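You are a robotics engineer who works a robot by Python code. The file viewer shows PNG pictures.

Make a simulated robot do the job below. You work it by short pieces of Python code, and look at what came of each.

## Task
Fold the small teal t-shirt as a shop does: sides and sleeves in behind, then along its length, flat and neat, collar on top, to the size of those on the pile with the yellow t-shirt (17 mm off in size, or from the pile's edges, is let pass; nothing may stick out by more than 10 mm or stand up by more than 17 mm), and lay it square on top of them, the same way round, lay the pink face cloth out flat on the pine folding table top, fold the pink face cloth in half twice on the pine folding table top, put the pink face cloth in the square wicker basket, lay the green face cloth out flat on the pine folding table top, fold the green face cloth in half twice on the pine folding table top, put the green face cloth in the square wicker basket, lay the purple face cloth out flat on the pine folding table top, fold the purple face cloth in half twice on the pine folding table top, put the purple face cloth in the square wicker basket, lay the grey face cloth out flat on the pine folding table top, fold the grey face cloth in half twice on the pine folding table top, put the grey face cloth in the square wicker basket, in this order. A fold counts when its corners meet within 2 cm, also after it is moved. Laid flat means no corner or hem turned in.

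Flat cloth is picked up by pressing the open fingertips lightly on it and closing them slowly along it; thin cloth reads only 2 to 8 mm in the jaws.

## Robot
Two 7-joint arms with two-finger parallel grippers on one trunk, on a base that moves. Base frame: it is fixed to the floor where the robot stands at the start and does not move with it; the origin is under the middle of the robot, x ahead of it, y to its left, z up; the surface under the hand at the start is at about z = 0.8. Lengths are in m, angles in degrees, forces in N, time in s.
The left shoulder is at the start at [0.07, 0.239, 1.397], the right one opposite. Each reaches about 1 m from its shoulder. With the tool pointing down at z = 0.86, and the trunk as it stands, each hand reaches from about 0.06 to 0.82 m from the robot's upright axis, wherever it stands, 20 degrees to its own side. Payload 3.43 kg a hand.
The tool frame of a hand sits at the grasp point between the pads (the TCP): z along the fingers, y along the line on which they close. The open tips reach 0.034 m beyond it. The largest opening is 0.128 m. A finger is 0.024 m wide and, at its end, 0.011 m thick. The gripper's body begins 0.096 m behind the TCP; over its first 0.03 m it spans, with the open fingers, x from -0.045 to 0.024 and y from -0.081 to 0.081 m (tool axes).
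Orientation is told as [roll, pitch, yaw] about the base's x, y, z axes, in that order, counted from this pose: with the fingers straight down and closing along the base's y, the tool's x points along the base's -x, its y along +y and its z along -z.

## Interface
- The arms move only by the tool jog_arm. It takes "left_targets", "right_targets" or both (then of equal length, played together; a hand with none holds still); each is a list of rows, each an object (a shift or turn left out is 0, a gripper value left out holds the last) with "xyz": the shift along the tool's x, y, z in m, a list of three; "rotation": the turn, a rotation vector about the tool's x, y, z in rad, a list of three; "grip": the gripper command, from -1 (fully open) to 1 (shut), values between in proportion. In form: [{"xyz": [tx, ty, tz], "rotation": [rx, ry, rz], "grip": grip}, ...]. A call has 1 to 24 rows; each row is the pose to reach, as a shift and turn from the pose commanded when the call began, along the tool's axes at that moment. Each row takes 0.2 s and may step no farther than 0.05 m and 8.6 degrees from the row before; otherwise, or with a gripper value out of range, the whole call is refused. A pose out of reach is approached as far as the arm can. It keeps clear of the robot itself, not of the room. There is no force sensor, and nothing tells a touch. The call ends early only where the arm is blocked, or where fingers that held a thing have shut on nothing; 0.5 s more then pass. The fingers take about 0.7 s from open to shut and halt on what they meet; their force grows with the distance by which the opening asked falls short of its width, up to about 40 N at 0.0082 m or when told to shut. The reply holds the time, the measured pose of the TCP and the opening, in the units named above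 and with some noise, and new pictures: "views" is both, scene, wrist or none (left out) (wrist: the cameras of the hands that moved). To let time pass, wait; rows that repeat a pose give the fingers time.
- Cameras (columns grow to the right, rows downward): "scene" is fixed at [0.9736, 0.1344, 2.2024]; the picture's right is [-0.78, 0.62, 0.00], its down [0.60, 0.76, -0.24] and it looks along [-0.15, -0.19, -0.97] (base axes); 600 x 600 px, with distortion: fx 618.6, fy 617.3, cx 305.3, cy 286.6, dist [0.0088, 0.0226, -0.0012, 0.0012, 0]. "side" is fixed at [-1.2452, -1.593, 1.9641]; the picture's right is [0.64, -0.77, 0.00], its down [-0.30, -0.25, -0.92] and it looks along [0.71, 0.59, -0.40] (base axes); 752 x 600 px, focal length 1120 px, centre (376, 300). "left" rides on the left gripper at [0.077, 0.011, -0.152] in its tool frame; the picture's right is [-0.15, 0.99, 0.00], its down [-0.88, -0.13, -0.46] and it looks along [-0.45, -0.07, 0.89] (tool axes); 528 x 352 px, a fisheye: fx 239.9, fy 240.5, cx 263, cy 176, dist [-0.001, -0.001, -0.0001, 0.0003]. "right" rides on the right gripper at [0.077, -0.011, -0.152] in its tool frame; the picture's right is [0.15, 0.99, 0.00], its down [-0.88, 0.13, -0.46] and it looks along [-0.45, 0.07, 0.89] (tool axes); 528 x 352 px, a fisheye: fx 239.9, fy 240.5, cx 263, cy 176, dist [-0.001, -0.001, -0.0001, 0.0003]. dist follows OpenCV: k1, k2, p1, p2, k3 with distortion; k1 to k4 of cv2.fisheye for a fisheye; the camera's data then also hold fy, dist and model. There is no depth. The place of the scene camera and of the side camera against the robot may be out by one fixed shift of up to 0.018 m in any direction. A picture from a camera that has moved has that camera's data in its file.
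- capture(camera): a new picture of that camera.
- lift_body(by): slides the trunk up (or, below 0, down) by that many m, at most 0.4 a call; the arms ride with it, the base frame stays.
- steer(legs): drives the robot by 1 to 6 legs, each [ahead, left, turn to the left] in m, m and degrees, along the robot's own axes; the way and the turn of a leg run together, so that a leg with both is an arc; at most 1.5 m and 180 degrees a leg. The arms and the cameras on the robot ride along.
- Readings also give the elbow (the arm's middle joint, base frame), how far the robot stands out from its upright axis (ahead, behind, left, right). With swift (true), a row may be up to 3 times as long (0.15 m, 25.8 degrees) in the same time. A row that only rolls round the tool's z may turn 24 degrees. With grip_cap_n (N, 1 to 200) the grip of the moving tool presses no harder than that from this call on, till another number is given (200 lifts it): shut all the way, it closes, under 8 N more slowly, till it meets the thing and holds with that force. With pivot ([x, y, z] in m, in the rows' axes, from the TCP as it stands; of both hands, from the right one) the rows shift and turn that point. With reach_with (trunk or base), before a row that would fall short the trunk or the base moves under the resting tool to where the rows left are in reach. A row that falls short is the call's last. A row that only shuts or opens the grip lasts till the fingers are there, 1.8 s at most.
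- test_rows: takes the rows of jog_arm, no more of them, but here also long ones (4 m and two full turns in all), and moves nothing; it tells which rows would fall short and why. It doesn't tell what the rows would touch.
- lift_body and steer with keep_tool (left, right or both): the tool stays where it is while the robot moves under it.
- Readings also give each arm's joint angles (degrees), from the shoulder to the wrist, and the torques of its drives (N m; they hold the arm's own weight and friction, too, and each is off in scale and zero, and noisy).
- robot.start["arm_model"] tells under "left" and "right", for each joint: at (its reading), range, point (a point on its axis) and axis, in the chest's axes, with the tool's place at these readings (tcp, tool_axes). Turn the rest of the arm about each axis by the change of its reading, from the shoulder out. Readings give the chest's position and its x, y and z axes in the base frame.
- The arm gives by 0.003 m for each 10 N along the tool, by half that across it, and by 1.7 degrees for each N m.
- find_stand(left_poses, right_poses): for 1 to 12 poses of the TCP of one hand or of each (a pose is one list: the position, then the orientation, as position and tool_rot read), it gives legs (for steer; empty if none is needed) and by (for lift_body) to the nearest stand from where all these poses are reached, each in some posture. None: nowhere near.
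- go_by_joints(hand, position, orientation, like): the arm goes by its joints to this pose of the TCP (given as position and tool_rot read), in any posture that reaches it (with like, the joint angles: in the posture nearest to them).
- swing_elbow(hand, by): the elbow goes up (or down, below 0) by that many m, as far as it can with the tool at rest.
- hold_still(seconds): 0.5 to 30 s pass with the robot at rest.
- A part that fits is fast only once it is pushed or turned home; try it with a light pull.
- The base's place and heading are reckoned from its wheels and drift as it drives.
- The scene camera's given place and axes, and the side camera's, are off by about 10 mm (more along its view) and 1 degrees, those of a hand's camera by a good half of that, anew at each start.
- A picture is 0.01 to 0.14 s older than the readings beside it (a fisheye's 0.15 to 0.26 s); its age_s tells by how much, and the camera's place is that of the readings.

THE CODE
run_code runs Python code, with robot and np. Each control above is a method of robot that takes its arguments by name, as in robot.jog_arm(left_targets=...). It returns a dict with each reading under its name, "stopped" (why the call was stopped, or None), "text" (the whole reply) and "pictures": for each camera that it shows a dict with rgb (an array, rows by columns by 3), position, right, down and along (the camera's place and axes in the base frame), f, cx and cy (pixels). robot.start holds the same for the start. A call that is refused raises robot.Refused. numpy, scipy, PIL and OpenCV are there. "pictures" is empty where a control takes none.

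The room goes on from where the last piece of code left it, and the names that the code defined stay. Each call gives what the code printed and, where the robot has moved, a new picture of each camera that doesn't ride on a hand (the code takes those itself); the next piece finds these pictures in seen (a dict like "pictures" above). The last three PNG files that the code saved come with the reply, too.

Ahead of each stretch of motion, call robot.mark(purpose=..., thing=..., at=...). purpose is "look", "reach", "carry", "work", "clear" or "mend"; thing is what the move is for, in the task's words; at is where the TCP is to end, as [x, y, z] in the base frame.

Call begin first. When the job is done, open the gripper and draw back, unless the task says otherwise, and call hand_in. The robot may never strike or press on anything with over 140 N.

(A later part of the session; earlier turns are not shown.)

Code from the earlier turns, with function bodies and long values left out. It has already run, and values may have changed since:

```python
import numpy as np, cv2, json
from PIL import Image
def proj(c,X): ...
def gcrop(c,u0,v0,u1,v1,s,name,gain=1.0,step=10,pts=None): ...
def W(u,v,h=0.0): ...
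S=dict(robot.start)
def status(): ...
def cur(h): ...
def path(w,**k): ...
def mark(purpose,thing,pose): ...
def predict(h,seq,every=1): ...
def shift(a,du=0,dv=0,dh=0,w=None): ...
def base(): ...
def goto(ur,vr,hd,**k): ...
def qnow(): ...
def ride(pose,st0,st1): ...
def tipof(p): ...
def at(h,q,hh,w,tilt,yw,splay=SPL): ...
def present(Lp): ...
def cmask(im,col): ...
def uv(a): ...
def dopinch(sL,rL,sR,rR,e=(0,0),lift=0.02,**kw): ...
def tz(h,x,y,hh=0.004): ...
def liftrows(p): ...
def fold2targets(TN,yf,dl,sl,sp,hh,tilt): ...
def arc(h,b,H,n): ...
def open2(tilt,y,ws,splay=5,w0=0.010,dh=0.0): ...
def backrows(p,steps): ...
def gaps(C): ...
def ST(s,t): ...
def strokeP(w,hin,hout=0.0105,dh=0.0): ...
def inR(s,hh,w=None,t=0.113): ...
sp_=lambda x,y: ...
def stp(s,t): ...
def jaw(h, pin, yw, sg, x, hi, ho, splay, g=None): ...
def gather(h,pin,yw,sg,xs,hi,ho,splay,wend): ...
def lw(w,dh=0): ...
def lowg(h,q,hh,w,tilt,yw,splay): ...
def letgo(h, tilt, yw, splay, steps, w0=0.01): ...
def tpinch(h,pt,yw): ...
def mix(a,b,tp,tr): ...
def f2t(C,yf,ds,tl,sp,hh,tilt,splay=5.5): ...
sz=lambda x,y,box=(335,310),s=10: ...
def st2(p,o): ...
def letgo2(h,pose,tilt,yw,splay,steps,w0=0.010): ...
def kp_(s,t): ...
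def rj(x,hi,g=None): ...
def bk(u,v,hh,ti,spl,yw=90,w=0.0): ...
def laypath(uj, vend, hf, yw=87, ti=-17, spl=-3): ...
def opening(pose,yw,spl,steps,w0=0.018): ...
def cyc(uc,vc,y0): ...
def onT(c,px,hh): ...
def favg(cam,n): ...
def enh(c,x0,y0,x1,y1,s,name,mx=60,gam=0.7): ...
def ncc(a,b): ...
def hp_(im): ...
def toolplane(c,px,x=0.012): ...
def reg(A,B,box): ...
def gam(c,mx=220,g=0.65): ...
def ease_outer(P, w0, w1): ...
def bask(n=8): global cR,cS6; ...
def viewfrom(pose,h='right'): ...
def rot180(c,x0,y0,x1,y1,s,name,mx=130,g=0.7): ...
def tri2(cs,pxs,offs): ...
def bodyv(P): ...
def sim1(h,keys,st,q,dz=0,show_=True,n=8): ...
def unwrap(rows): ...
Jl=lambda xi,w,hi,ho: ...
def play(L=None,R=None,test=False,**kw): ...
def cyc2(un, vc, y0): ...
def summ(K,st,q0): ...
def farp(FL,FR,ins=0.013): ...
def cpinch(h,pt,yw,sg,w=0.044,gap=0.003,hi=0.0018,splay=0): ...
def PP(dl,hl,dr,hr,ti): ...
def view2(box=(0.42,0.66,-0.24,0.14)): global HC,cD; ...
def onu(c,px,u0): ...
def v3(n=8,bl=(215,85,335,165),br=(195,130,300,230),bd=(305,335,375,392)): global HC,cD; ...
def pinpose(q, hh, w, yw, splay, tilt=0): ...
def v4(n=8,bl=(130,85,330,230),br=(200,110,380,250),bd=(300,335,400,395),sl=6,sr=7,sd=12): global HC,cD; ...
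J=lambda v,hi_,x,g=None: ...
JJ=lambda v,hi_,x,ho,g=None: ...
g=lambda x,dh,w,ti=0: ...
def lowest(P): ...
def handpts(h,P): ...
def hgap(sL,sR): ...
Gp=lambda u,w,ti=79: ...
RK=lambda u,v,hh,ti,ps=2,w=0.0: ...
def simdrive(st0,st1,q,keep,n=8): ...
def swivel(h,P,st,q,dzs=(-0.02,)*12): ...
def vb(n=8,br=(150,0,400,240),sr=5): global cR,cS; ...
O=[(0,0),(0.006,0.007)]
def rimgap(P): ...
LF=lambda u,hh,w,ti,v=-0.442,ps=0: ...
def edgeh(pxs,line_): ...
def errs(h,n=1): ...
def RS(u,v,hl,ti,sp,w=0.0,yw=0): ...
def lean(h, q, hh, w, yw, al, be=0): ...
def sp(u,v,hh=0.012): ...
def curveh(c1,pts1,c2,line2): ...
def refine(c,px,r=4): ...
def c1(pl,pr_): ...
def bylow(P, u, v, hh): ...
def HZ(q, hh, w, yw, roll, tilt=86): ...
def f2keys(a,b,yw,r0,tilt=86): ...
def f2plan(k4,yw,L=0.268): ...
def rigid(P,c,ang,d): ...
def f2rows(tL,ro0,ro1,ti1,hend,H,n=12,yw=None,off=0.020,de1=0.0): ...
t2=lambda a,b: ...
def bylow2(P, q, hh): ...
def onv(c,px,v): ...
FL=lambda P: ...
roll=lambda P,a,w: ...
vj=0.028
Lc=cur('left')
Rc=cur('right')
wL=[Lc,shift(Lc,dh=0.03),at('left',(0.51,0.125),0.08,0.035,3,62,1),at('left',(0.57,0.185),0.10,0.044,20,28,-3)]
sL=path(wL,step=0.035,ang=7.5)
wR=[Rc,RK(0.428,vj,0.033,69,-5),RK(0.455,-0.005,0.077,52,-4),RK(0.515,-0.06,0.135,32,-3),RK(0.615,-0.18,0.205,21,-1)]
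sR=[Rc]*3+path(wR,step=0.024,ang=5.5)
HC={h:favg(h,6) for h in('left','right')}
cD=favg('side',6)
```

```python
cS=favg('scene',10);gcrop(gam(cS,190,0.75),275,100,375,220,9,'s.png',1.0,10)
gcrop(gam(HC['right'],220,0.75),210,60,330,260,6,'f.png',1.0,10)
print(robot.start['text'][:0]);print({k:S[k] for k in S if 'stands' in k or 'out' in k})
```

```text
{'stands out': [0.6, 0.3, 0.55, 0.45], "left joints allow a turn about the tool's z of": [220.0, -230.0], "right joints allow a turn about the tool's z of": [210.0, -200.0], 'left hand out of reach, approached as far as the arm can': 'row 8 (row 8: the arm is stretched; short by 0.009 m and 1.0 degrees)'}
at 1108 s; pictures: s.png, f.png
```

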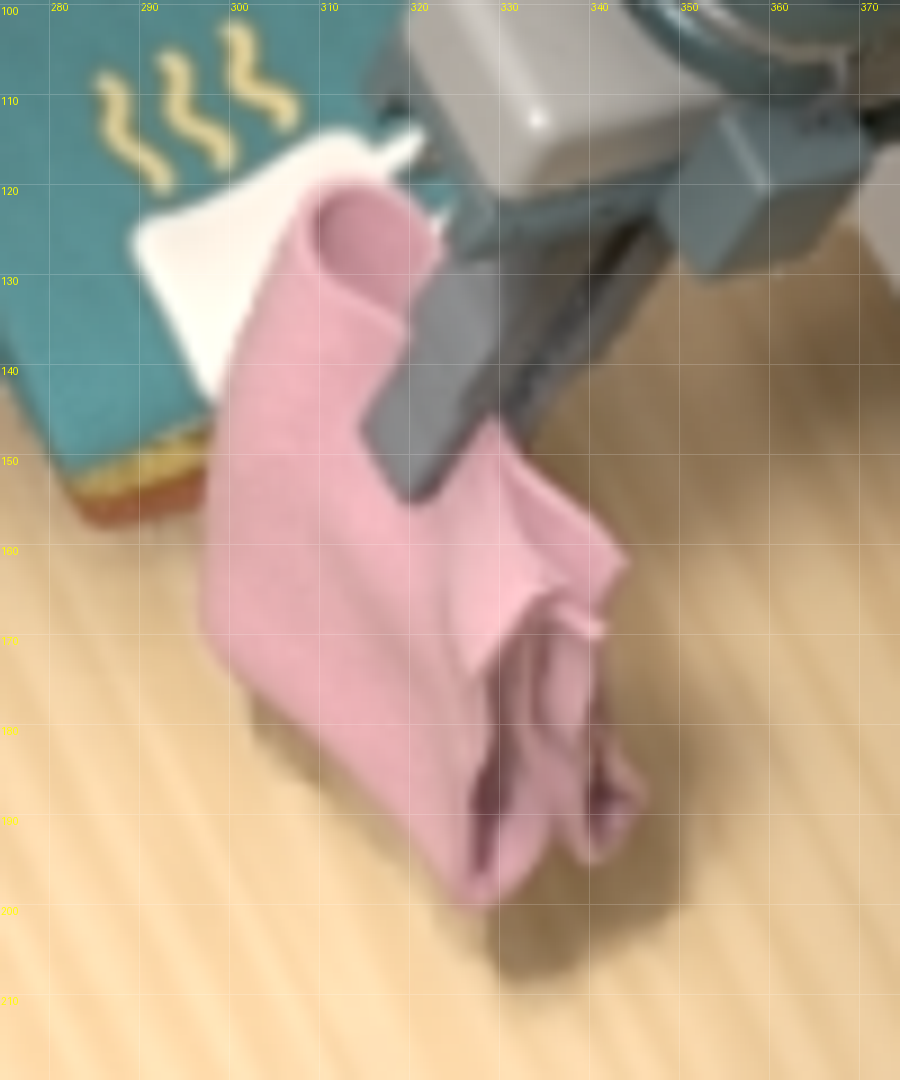

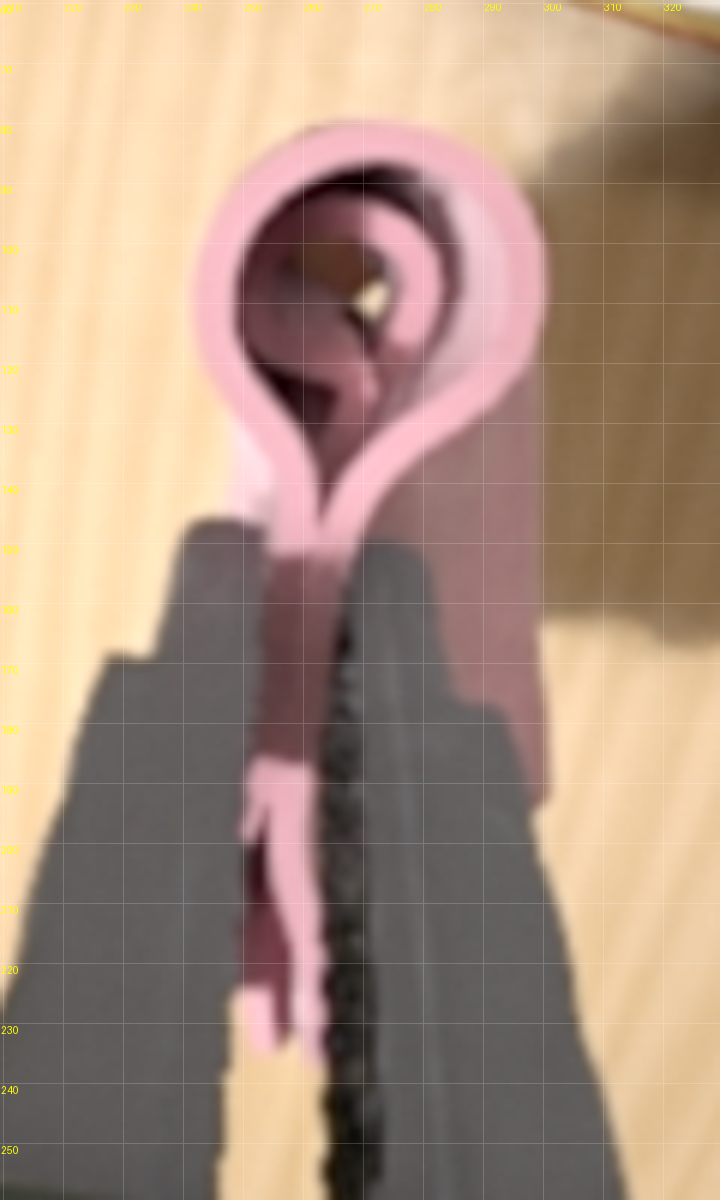

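```python
st0=base();st1=(0.21,-0.05,0.85)
q=simdrive(st0,st1,qnow(),())
P1=ride(cur('right'),st0,st1);print(tipof(P1))
vb_=-0.488
K=[('rode',P1),('a',RK(0.885,-0.27,0.222,33,0)),('b',RK(0.935,-0.44,0.222,38,0)),('b2',RK(0.95,vb_,0.19,40,0)),('c',RK(0.952,vb_,0.125,40,0)),('c2',RK(0.928,vb_,0.098,40,0)),('c3',RK(0.908,vb_,0.068,37,0)),('d',RK(0.899,vb_,0.033,31,0)),('e',LF(0.845,0.03,0.058,12,vb_))]
sim1('right',K,st1,q['right'].copy())
print([ (n,rimgap(P)) for n,P in K[3:]])
for el,qq in swivel('right',K[1][1],st1,q['right'].copy(),dzs=(-0.02,)*5):
    print(el.round(2),qq.round())
    sim1('right',[K[1],K[2],K[4],K[7],K[8]],st1,qq.copy())
```

```text
left elbow [[0.4, 0.44, 0.38], [0.49, 0.43, 0.38], [0.56, 0.43, 0.38]] q [51, 37, -80, 114, 37, -96, 12] res 0.0001
right elbow [[0.37, -0.4, 0.27], [0.46, -0.41, 0.27], [0.53, -0.42, 0.27]] q [32, 21, -36, 120, 25, -115, -42] res 0.0001
[ 0.79627233 -0.19921742  0.205     ]
   rode   el [ 0.53 -0.42  0.27] ev -0.42 -0.42 wrist(chest) [ 0.48 -0.15 -0.14] q [32, 21, -36, 120, 25, -115, -42] 
   a      el [ 0.52 -0.47  0.29] ev -0.47 -0.43 wrist(chest) [ 0.52 -0.23 -0.15] q [33, 29, -32, 114, 24, -97, -51] 
   b      el [ 0.47 -0.56  0.33] ev -0.56 -0.49 wrist(chest) [ 0.55 -0.4  -0.16] q [29, 42, -22, 103, 35, -77, -64] 
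   b2     el [ 0.46 -0.57  0.33] ev -0.57 -0.57 wrist(chest) [ 0.55 -0.45 -0.2 ] q [26, 44, -20, 95, 36, -67, -70] 
   c      el [ 0.45 -0.56  0.31] ev -0.57 -0.56 wrist(chest) [ 0.56 -0.45 -0.27] q [23, 41, -21, 89, 34, -60, -72] 
   c2     el [ 0.42 -0.56  0.3 ] ev -0.56 -0.56 wrist(chest) [ 0.53 -0.45 -0.29] q [19, 41, -21, 90, 32, -57, -70] 
   c3     el [ 0.42 -0.56  0.29] ev -0.56 -0.56 wrist(chest) [ 0.52 -0.45 -0.31] q [17, 41, -21, 89, 33, -57, -71] 
   d      el [ 0.43 -0.55  0.29] ev -0.56 -0.55 wrist(chest) [ 0.54 -0.45 -0.33] q [19, 40, -24, 84, 35, -59, -73] 
   e      el [ 0.48 -0.54  0.32] ev -0.55 -0.54 wrist(chest) [ 0.59 -0.45 -0.3 ] q [30, 39, -28, 77, 43, -79, -77] 
[('b2', (0.15, 0.13)), ('c', (0.087, 0.094)), ('c2', (0.056, 0.081)), ('c3', (0.035, 0.07)), ('d', (0.018, 0.061)), ('e', (0.033, 0.083))]
[ 0.52 -0.47  0.29] [ 33.  29. -32. 114.  24. -97. -51.]
   a      el [ 0.52 -0.47  0.29] ev -0.47 -0.47 wrist(chest) [ 0.52 -0.23 -0.15] q [33, 29, -32, 114, 24, -97, -51] 
   b      el [ 0.47 -0.56  0.33] ev -0.56 -0.49 wrist(chest) [ 0.55 -0.4  -0.16] q [29, 42, -22, 103, 35, -77, -64] 
   c      el [ 0.45 -0.56  0.31] ev -0.56 -0.56 wrist(chest) [ 0.56 -0.45 -0.27] q [24, 41, -22, 89, 34, -59, -71] 
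   d      el [ 0.43 -0.55  0.29] ev -0.56 -0.55 wrist(chest) [ 0.54 -0.45 -0.33] q [19, 40, -24, 84, 35, -59, -73] 
   e      el [ 0.48 -0.54  0.32] ev -0.55 -0.54 wrist(chest) [ 0.59 -0.45 -0.3 ] q [30, 39, -29, 77, 43, -79, -76] 
[ 0.51 -0.45  0.27] [ 30.  24. -27. 114.  20. -99. -56.]
   a      el [ 0.51 -0.45  0.27] ev -0.45 -0.45 wrist(chest) [ 0.52 -0.23 -0.15] q [30, 24, -27, 114, 20, -99, -56] 
   b      el [ 0.47 -0.54  0.31] ev -0.54 -0.46 wrist(chest) [ 0.55 -0.4  -0.16] q [27, 38, -15, 103, 32, -81, -69] 
   c      el [ 0.45 -0.54  0.29] ev -0.54 -0.54 wrist(chest) [ 0.56 -0.45 -0.27] q [22, 37, -15, 89, 32, -63, -77] 
   d      el [ 0.42 -0.53  0.27] ev -0.54 -0.53 wrist(chest) [ 0.54 -0.45 -0.33] q [17, 36, -17, 84, 32, -62, -78] 
   e      el [ 0.48 -0.52  0.3 ] ev -0.53 -0.52 wrist(chest) [ 0.59 -0.45 -0.3 ] q [28, 36, -21, 77, 39, -82, -80] 
[ 0.5  -0.41  0.25] [  28.   19.  -21.  114.   16. -102.  -63.]
   a      el [ 0.5  -0.41  0.25] ev -0.41 -0.41 wrist(chest) [ 0.52 -0.23 -0.15] q [28, 19, -21, 114, 16, -102, -63] 
   b      el [ 0.47 -0.51  0.28] ev -0.51 -0.43 wrist(chest) [ 0.55 -0.4  -0.16] q [25, 32, -8, 103, 28, -84, -76] 
   c      el [ 0.45 -0.51  0.27] ev -0.51 -0.51 wrist(chest) [ 0.56 -0.45 -0.27] q [20, 32, -7, 89, 29, -66, -83] 
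   d      el [ 0.42 -0.5   0.25] ev -0.51 -0.5 wrist(chest) [ 0.54 -0.45 -0.33] q [16, 31, -9, 84, 29, -66, -84] 
   e      el [ 0.48 -0.5   0.28] ev -0.5 -0.5 wrist(chest) [ 0.59 -0.45 -0.3 ] q [26, 31, -14, 77, 33, -86, -85] 
[ 0.5  -0.37  0.23] [  25.   12.  -13.  114.   10. -104.  -72.]
   a      el [ 0.5  -0.37  0.23] ev -0.37 -0.37 wrist(chest) [ 0.52 -0.23 -0.15] q [25, 12, -13, 114, 10, -104, -72] 
   b      el [ 0.48 -0.46  0.26] ev -0.46 -0.38 wrist(chest) [ 0.55 -0.4  -0.16] q [25, 24, 0, 103, 23, -89, -84] 
   c      el [ 0.45 -0.46  0.25] ev -0.46 -0.46 wrist(chest) [ 0.56 -0.45 -0.27] q [20, 25, 2, 89, 25, -70, -92] 
   d      el [ 0.42 -0.46  0.23] ev -0.46 -0.46 wrist(chest) [ 0.54 -0.45 -0.33] q [16, 24, 1, 84, 25, -70, -93] 
   e      el [ 0.48 -0.47  0.26] ev -0.47 -0.46 wrist(chest) [ 0.59 -0.45 -0.3 ] q [25, 25, -4, 77, 25, -90, -91] 
[ 0.49 -0.27  0.22] [  24.   -2.    0.  114.   -3. -105.  -90.]
   a      el [ 0.49 -0.27  0.22] ev -0.27 -0.27 wrist(chest) [ 0.52 -0.23 -0.15] q [24, -2, 0, 114, -3, -105, -90] 
   b      el [ 0.5  -0.37  0.24] ev -0.37 -0.28 wrist(chest) [ 0.55 -0.4  -0.16] q [26, 11, 14, 103, 12, -94, -100] 
   c      el [ 0.47 -0.39  0.23] ev -0.39 -0.37 wrist(chest) [ 0.56 -0.45 -0.27] q [22, 12, 17, 89, 17, -75, -107] 
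   d      el [ 0.44 -0.38  0.21] ev -0.39 -0.38 wrist(chest) [ 0.54 -0.45 -0.33] q [18, 12, 17, 84, 15, -75, -108] 
   e      el [ 0.5  -0.4   0.24] ev -0.4 -0.39 wrist(chest) [ 0.59 -0.45 -0.3 ] q [26, 14, 12, 77, 10, -94, -104] 
[ 0.49 -0.27  0.22] [  24.   -2.    0.  114.   -3. -105.  -90.]
   a      el [ 0.49 -0.27  0.22] ev -0.27 -0.27 wrist(chest) [ 0.52 -0.23 -0.15] q [24, -2, 0, 114, -3, -105, -90] 
   b      el [ 0.5  -0.37  0.24] ev -0.37 -0.28 wrist(chest) [ 0.55 -0.4  -0.16] q [26, 11, 14, 103, 12, -94, -100] 
   c      el [ 0.47 -0.39  0.23] ev -0.39 -0.37 wrist(chest) [ 0.56 -0.45 -0.27] q [22, 12, 17, 89, 17, -75, -107] 
   d      el [ 0.44 -0.38  0.21] ev -0.39 -0.38 wrist(chest) [ 0.54 -0.45 -0.33] q [18, 12, 17, 84, 15, -75, -108] 
   e      el [ 0.5  -0.4   0.24] ev -0.4 -0.39 wrist(chest) [ 0.59 -0.45 -0.3 ] q [26, 14, 12, 77, 10, -94, -104]
at 1108 s; pictures: none, as the robot has not moved
```

```python
goto(0.21,-0.04,0.85)
wR=[cur('right'),RK(0.885,-0.27,0.226,32,0),RK(0.93,-0.44,0.226,37,0),RK(0.945,vb_,0.205,39,0),RK(0.948,vb_,0.145,40,0)]
sR=path(wR,step=0.032,ang=6);E=predict('right',sR)
if E[:,1].min()>-0.59:
    r=play(None,sR);status()
    cR=favg('right',6);cS=favg('scene',10)
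    gcrop(gam(cR,200,0.6),130,0,420,260,4,'f.png',1.0,10)
    gcrop(gam(cS,170,0.75),60,45,225,200,7,'s.png',1.0,10)
```

```text
base [ 0.2094 -0.041   0.8526] None
right elbow v range -0.57 -0.42 h min 0.27 end [ 0.45 -0.56  0.31] q [24, 42, -19, 90, 35, -62, -72] res 0.0
left tcp [0.7412 0.167  0.132 ] err [ 0.4 -1.  -0.2] ori [-63.4  11.9 -16.3] w 0.0441 elbow [0.56 0.44 0.38] q [51, 37, -80, 116, 37, -97, 12]
right tcp [ 0.9264 -0.4889  0.17  ] err [ 0.2 -0.9 -1. ] ori [ 90.2   0.  -39.6] w 0.009 elbow [ 0.45 -0.58  0.34] q [26, 47, -28, 92, 37, -59, -66]
t 1114.4 stopped None chest z 1.3951
at 1115 s; pictures: scene, side, f.png, s.png
```

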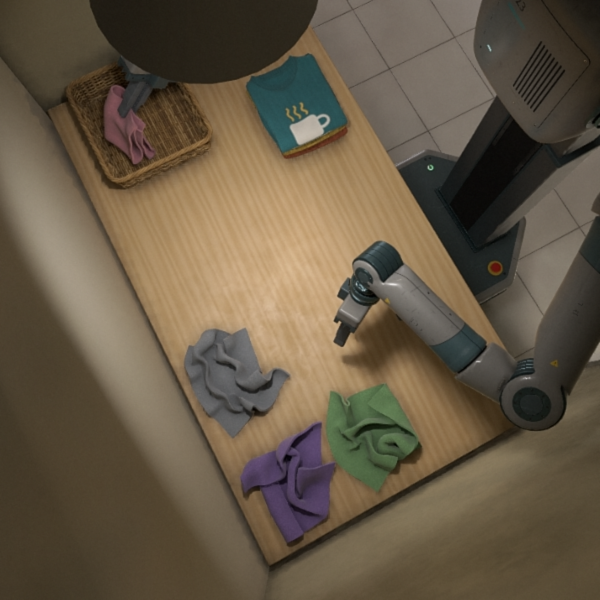

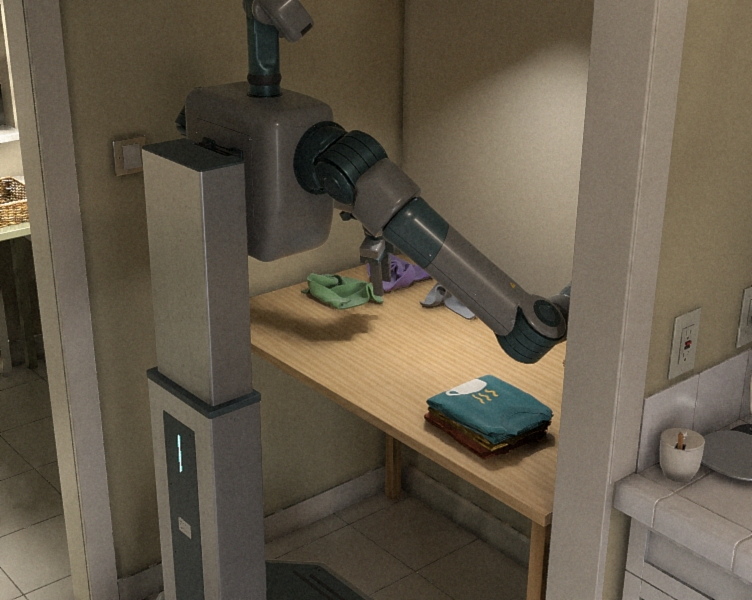

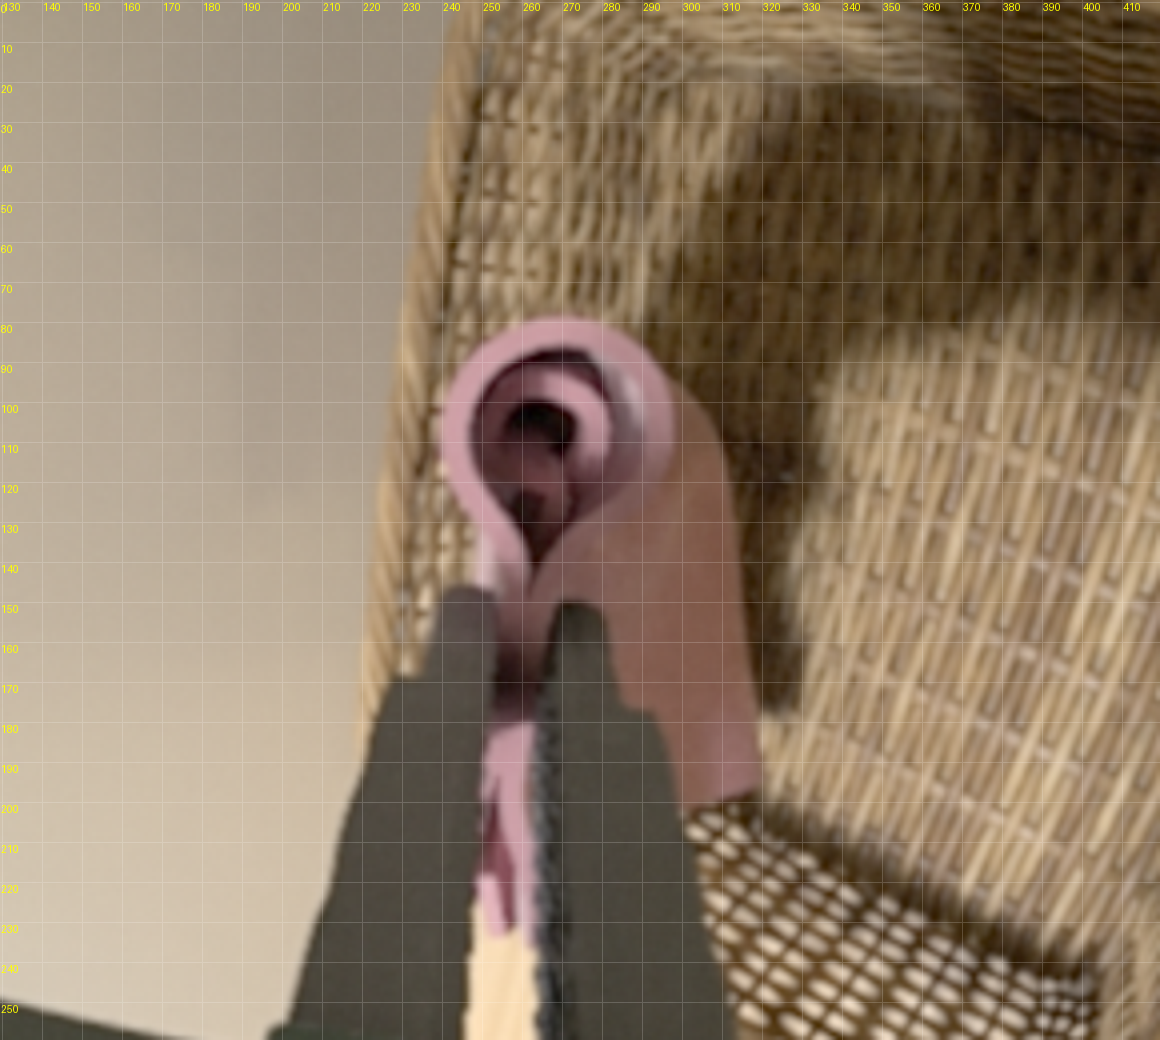

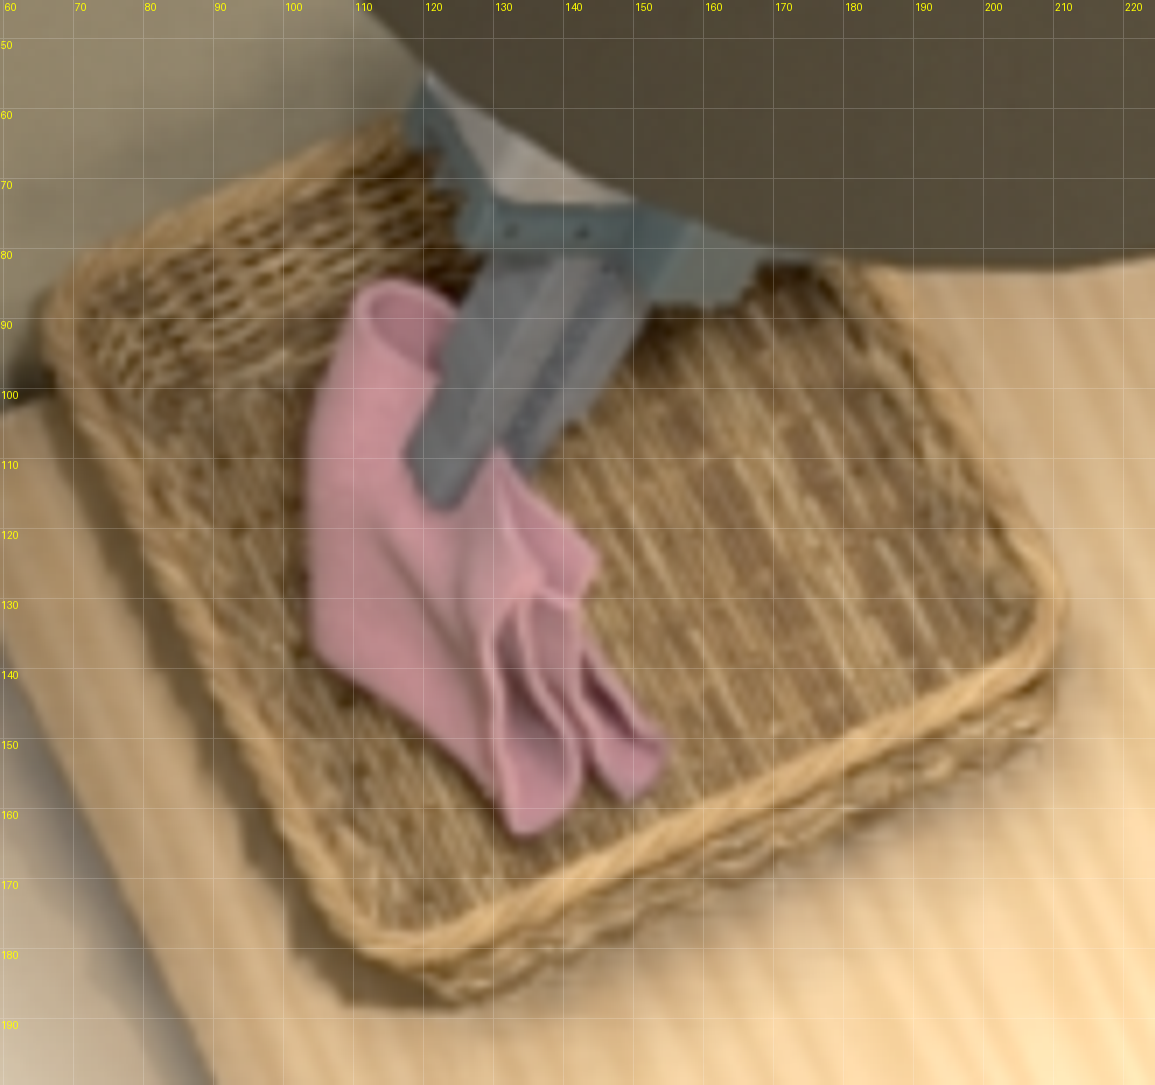

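```python
print('lower-left',tri2([cR,cS],[(319,197),(153,153)],O))
print('right bottom',tri2([cR,cS],[(303,101),(105,138)],O))
for hh in(0.02,0.03,0.04):
    print(hh,[ (onT(cS,p,hh)[:2]-np.array(O[1])).round(3) for p in[(154,152),(149,158),(134,163),(105,138)]],onT(cR,(319,197),hh).round(3),onT(cR,(310,110),hh).round(3))
print(tipof(cur('right')),proj(cS,W(0.948+0.006,-0.488+0.007,0.145)))
```

```text
lower-left (array([ 0.9289, -0.4288,  0.0418]), [0.0031, 0.0031])
right bottom (array([ 1.0085, -0.5309,  0.0048]), [0.0129, 0.0129])
0.02 [array([ 0.929, -0.443]), array([ 0.946, -0.434]), array([ 0.983, -0.439]), array([ 1.018, -0.531])] [ 0.933 -0.416  0.02 ] [ 0.975 -0.519  0.02 ]
0.03 [array([ 0.929, -0.438]), array([ 0.946, -0.429]), array([ 0.983, -0.434]), array([ 1.017, -0.525])] [ 0.93  -0.421  0.03 ] [ 0.97  -0.521  0.03 ]
0.04 [array([ 0.929, -0.432]), array([ 0.946, -0.424]), array([ 0.982, -0.429]), array([ 1.017, -0.519])] [ 0.926 -0.427  0.04 ] [ 0.965 -0.523  0.04 ]
[ 0.948 -0.488  0.145] [[124.69631547 114.59626197]]
at 1115 s; pictures: none, as the robot has not moved
```

```python
wR=[cur('right'),RK(0.998,vb_,0.143,36,0),RK(1.002,vb_,0.112,36,0),RK(0.972,vb_,0.099,38,0),RK(0.940,vb_,0.080,39,0)]
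sR=path(wR,step=0.014,ang=4,smooth=2);E=predict('right',sR);print(len(sR))
r=play(None,sR);status()
cR=favg('right',6);cS=favg('scene',10)
gcrop(gam(cR,200,0.6),130,0,420,260,4,'f.png',1.0,10)
gcrop(gam(cS,170,0.75),60,45,225,200,7,'s.png',1.0,10)
```

```text
right elbow v range -0.58 -0.54 h min 0.32 end [ 0.44 -0.56  0.32] q [24, 44, -29, 85, 35, -52, -68] res 0.0001
12
left tcp [0.7412 0.167  0.132 ] err [ 0.4 -1.  -0.2] ori [-63.4  11.9 -16.3] w 0.0441 elbow [0.56 0.44 0.38] q [51, 37, -80, 116, 37, -97, 12]
right tcp [ 0.9189 -0.4888  0.1061] err [ 0.3 -0.8 -0.3] ori [ 89.9  -0.2 -38.7] w 0.009 elbow [ 0.44 -0.57  0.32] q [24, 45, -30, 86, 35, -52, -67]
t 1118.3 stopped None chest z 1.3951
at 1118 s; pictures: scene, side, f.png, s.png
```

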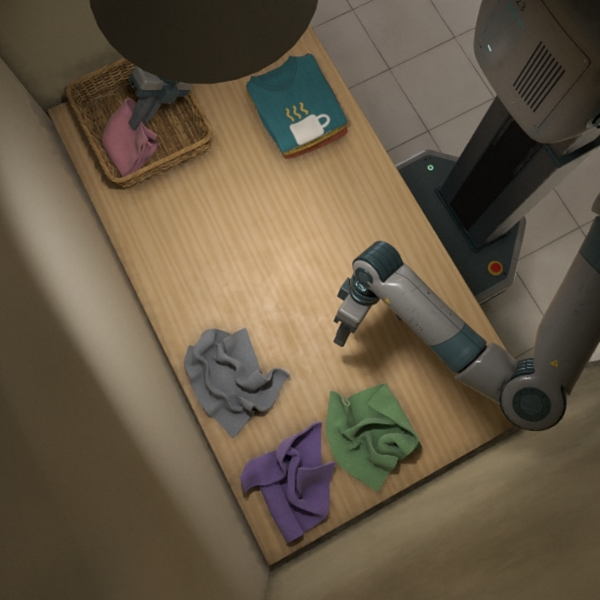

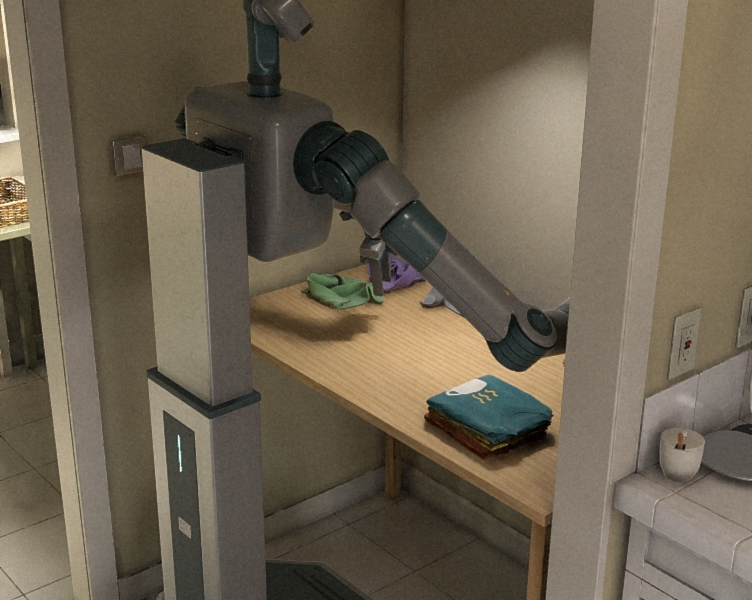

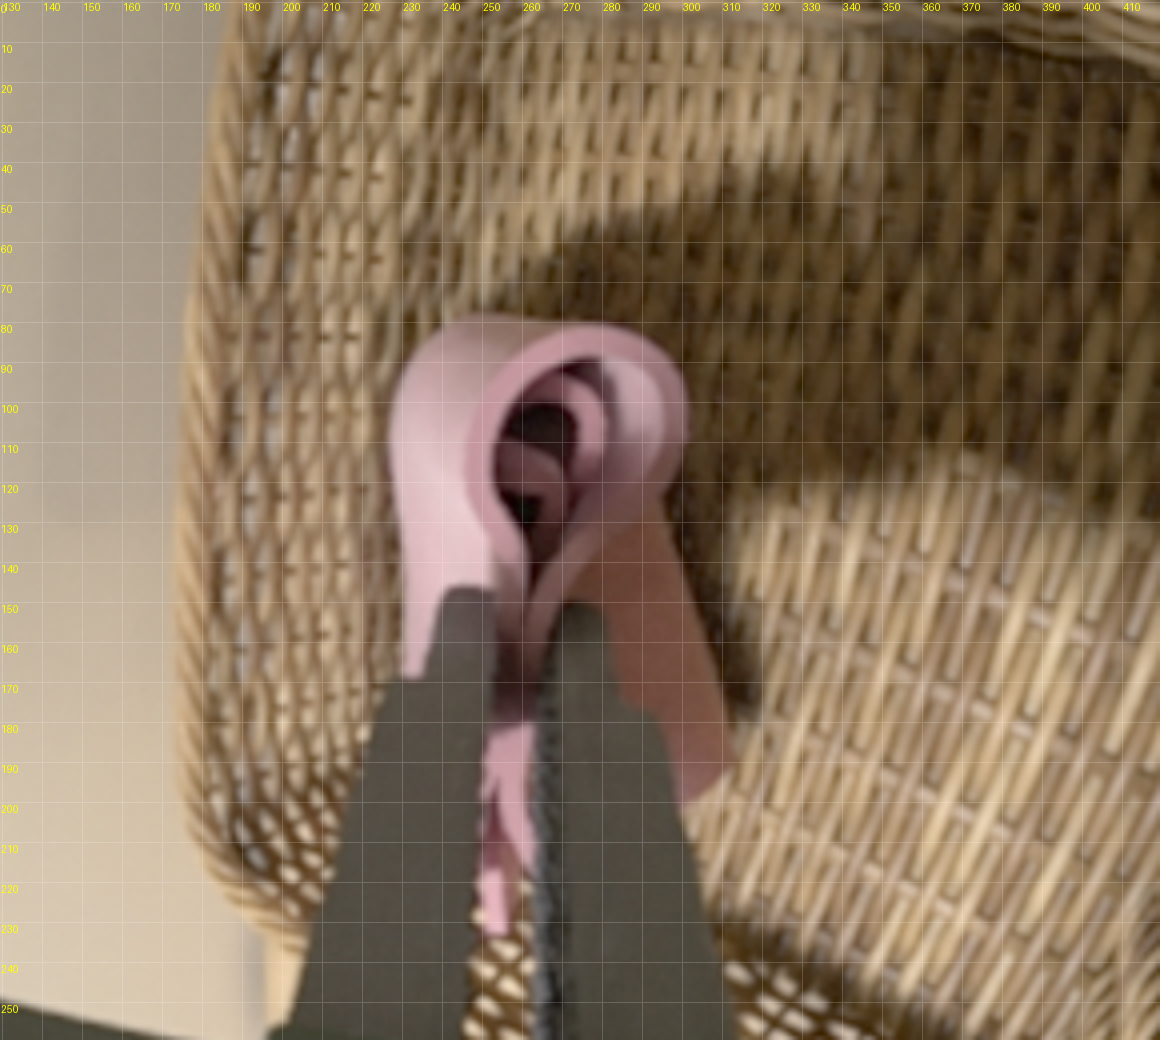

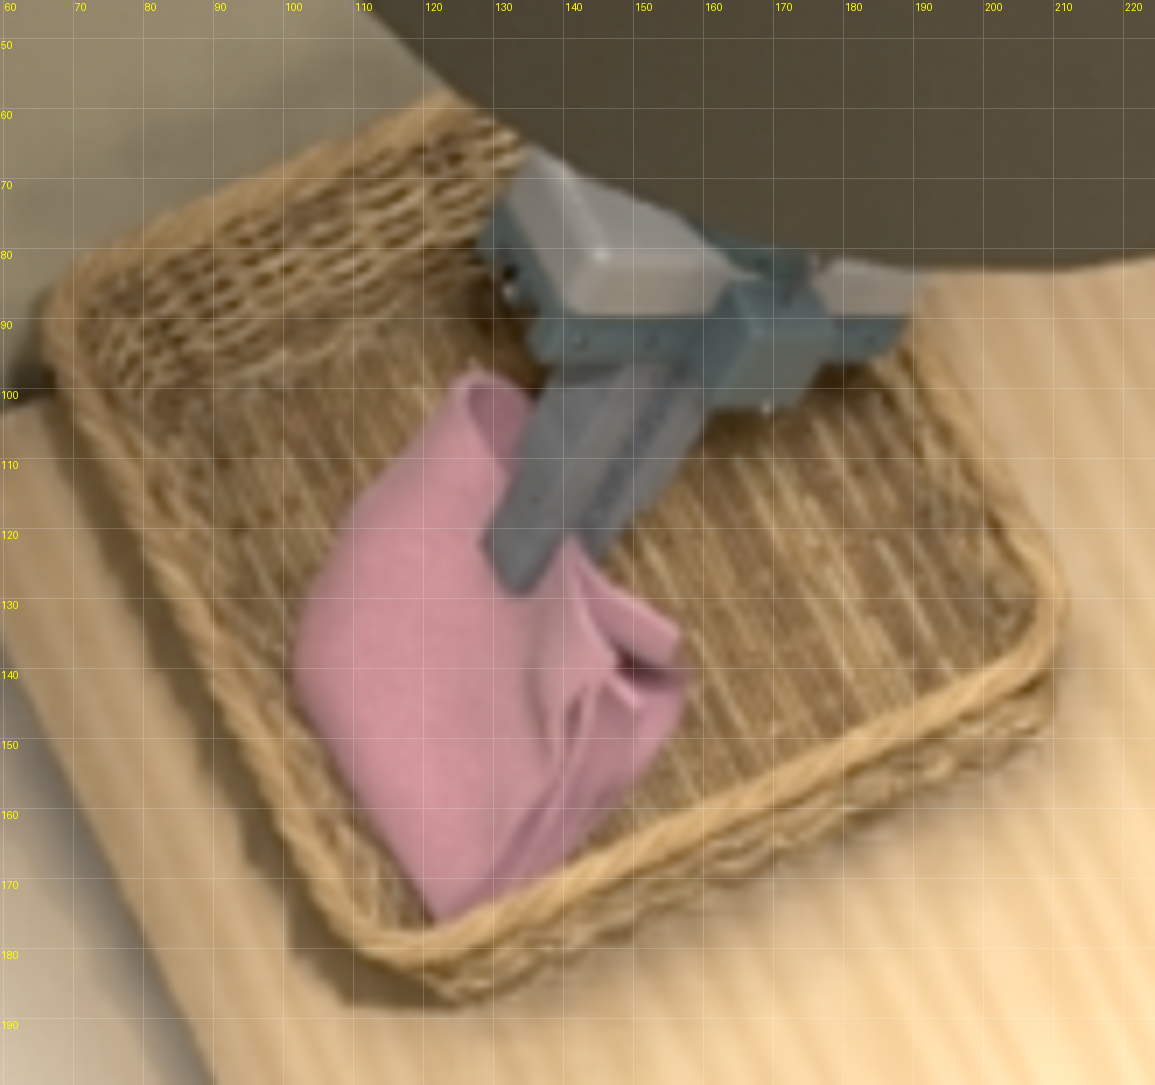

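```python
wR=[cur('right'),RK(0.912,vb_,0.055,37,0),RK(0.899,vb_,0.031,32,0)]
sR=path(wR,step=0.013,ang=4,smooth=2);print(len(sR),[rimgap(P) for P in sR])
r=play(None,sR);status()
cR=favg('right',6);cS=favg('scene',10)
gcrop(gam(cR,200,0.6),160,20,380,270,5,'f.png',1.0,10)
gcrop(gam(cS,170,0.75),90,85,200,190,10,'s.png',1.0,10)
```

```text
6 [(0.039, 0.069), (0.03, 0.066), (0.024, 0.062), (0.019, 0.061), (0.016, 0.059), (0.015, 0.059)]
left tcp [0.7411 0.1673 0.132 ] err [ 0.2 -0.8 -0.2] ori [-63.3  11.8 -16.4] w 0.0441 elbow [0.56 0.44 0.38] q [51, 37, -80, 115, 37, -97, 12]
right tcp [ 0.8812 -0.4881  0.062 ] err [ 0.3 -0.1  2.2] ori [ 89.9  -0.2 -32.4] w 0.009 elbow [ 0.43 -0.57  0.31] q [21, 45, -30, 85, 36, -54, -67]
t 1119.9 stopped None chest z 1.3963
at 1120 s; pictures: scene, side, f.png, s.png
```

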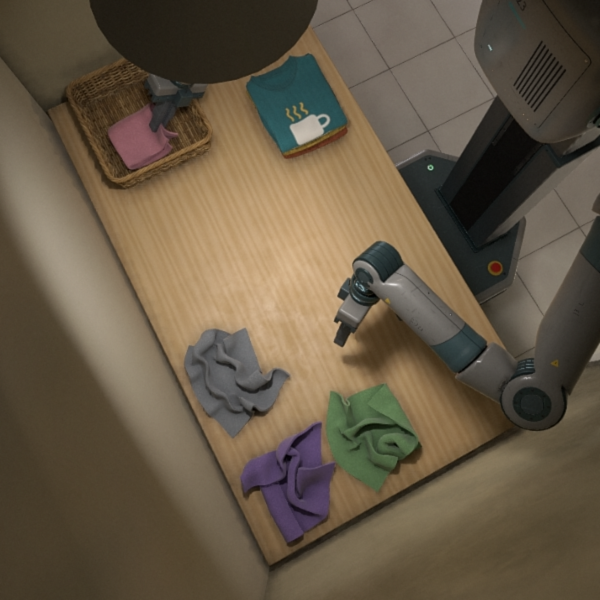

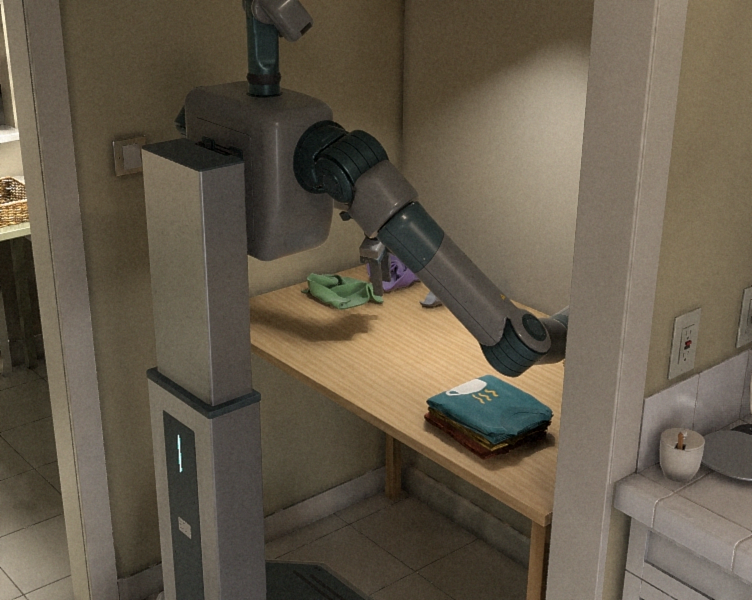

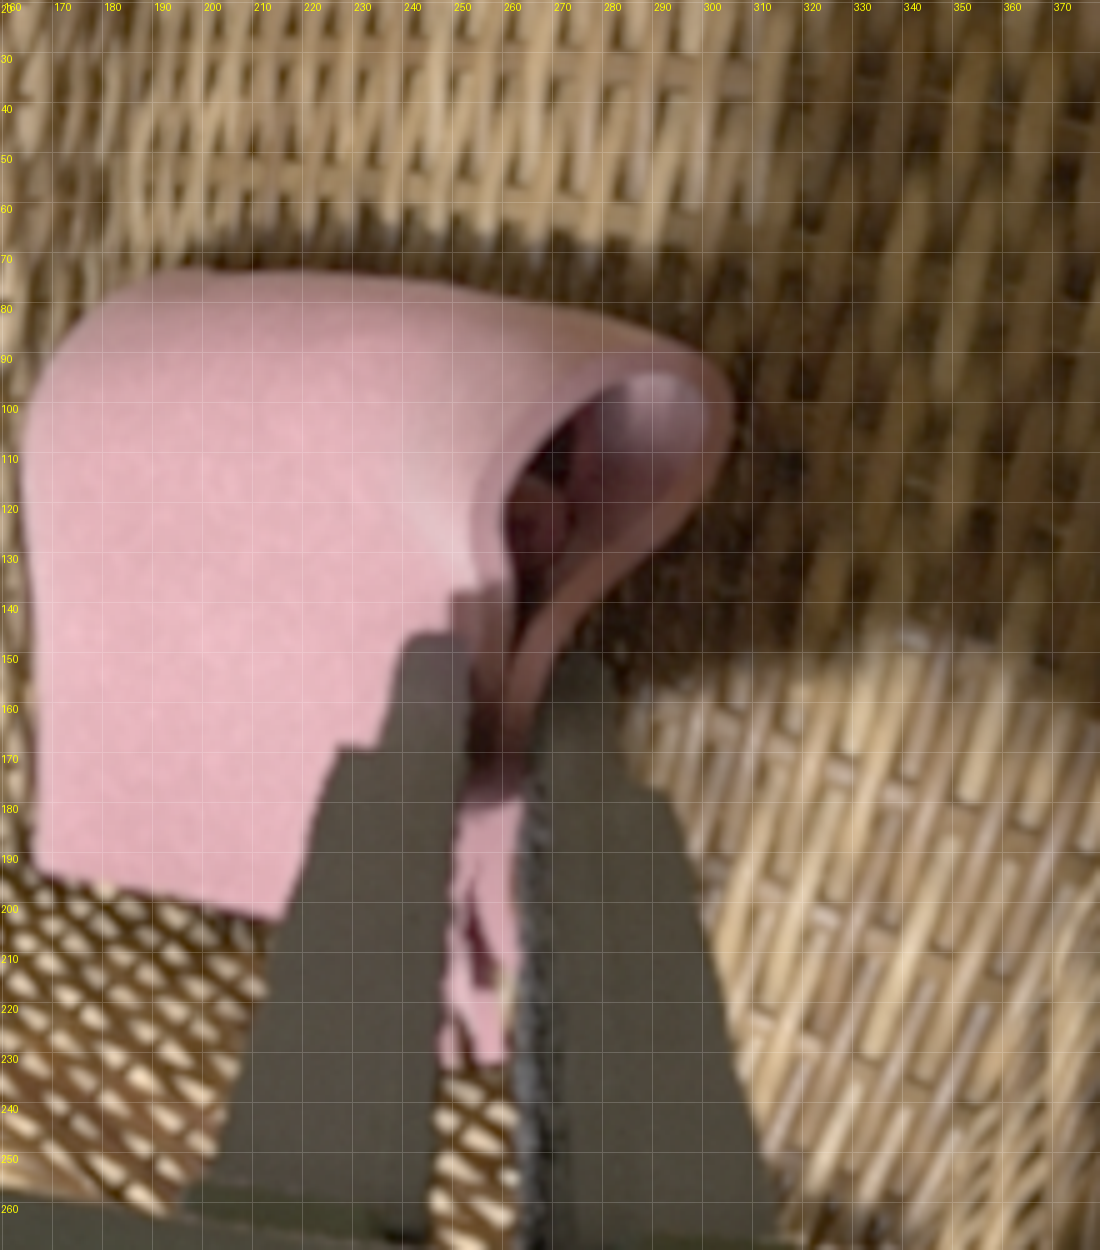

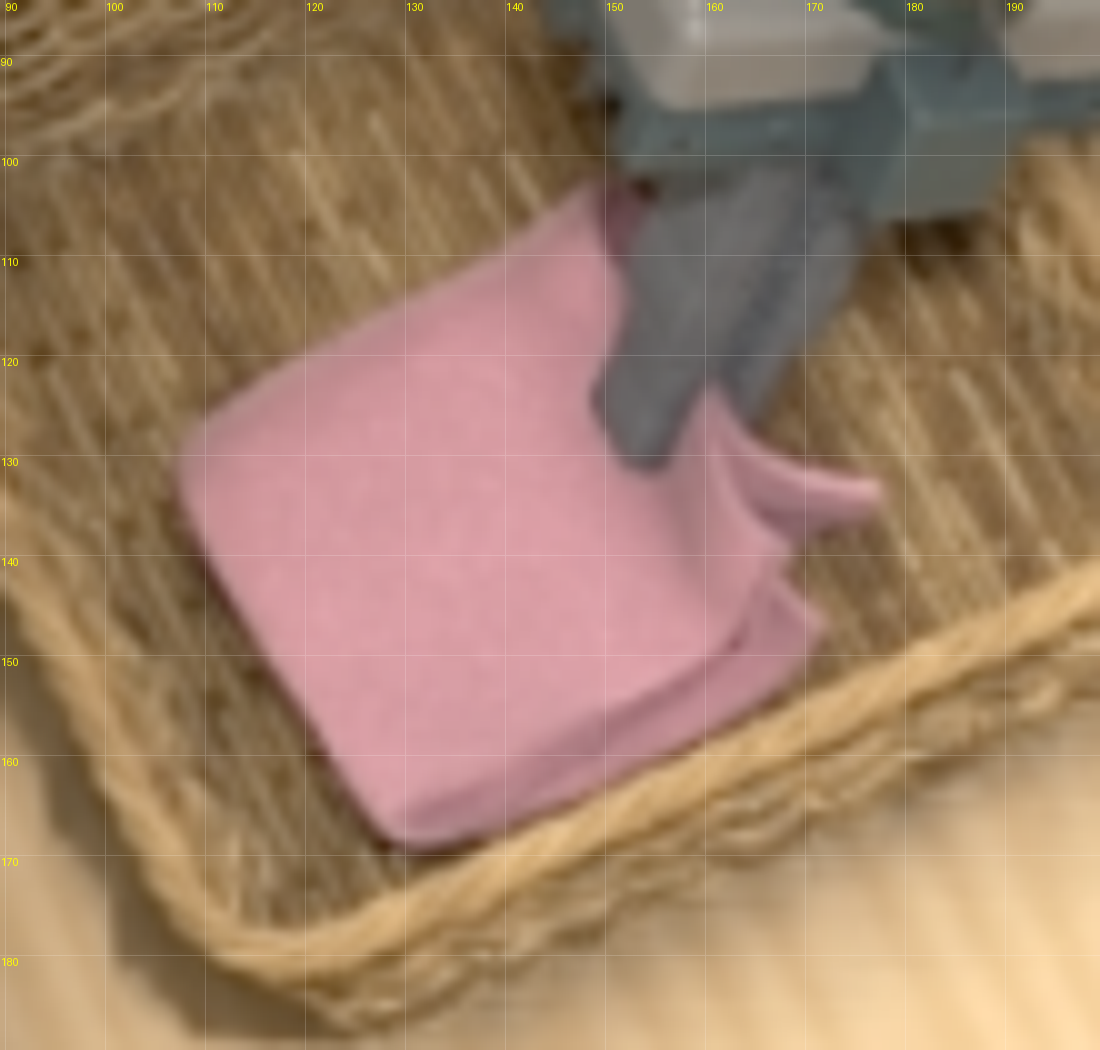

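```python
rel=[(0.8945,0.0286,0.017,32),(0.890,0.027,0.026,31),(0.883,0.025,0.036,28),(0.873,0.024,0.046,24),(0.861,0.024,0.056,19),(0.849,0.025,0.064,14),(0.842,0.028,0.068,11),(0.840,0.045,0.068,10),(0.840,0.075,0.066,10),(0.842,0.10,0.060,12)]
sR=[LF(*x,vb_) for x in rel];print([rimgap(P) for P in sR]);E=predict('right',sR)
mark('clear','pink face cloth',sR[-1])
r=play(None,sR);status()
cR=favg('right',8);cS=favg('scene',12)
gcrop(gam(cR,200,0.6),130,40,350,270,5,'f.png',1.0,10)
gcrop(gam(cS,170,0.75),90,85,200,190,10,'s.png',1.0,10)
```

```text
[(0.015, 0.059), (0.017, 0.06), (0.023, 0.062), (0.031, 0.066), (0.038, 0.072), (0.034, 0.077), (0.031, 0.082), (0.033, 0.088), (0.038, 0.088), (0.045, 0.089)]
right elbow v range -0.57 -0.55 h min 0.31 end [ 0.49 -0.57  0.36] q [35, 46, -34, 84, 51, -84, -71] res 0.0002
left tcp [0.7415 0.1671 0.1318] err [ 0.7 -0.9 -0.4] ori [-63.3  11.9 -16.3] w 0.0441 elbow [0.56 0.44 0.38] q [51, 37, -80, 115, 37, -97, 12]
right tcp [ 0.865  -0.4881  0.1396] err [ 0.7 -0.1  0.1] ori [ 89.8   0.1 -12. ] w 0.0592 elbow [ 0.49 -0.58  0.36] q [35, 47, -34, 85, 51, -84, -70]
t 1122.8 stopped None chest z 1.3962
at 1123 s; pictures: scene, side, f.png, s.png
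```

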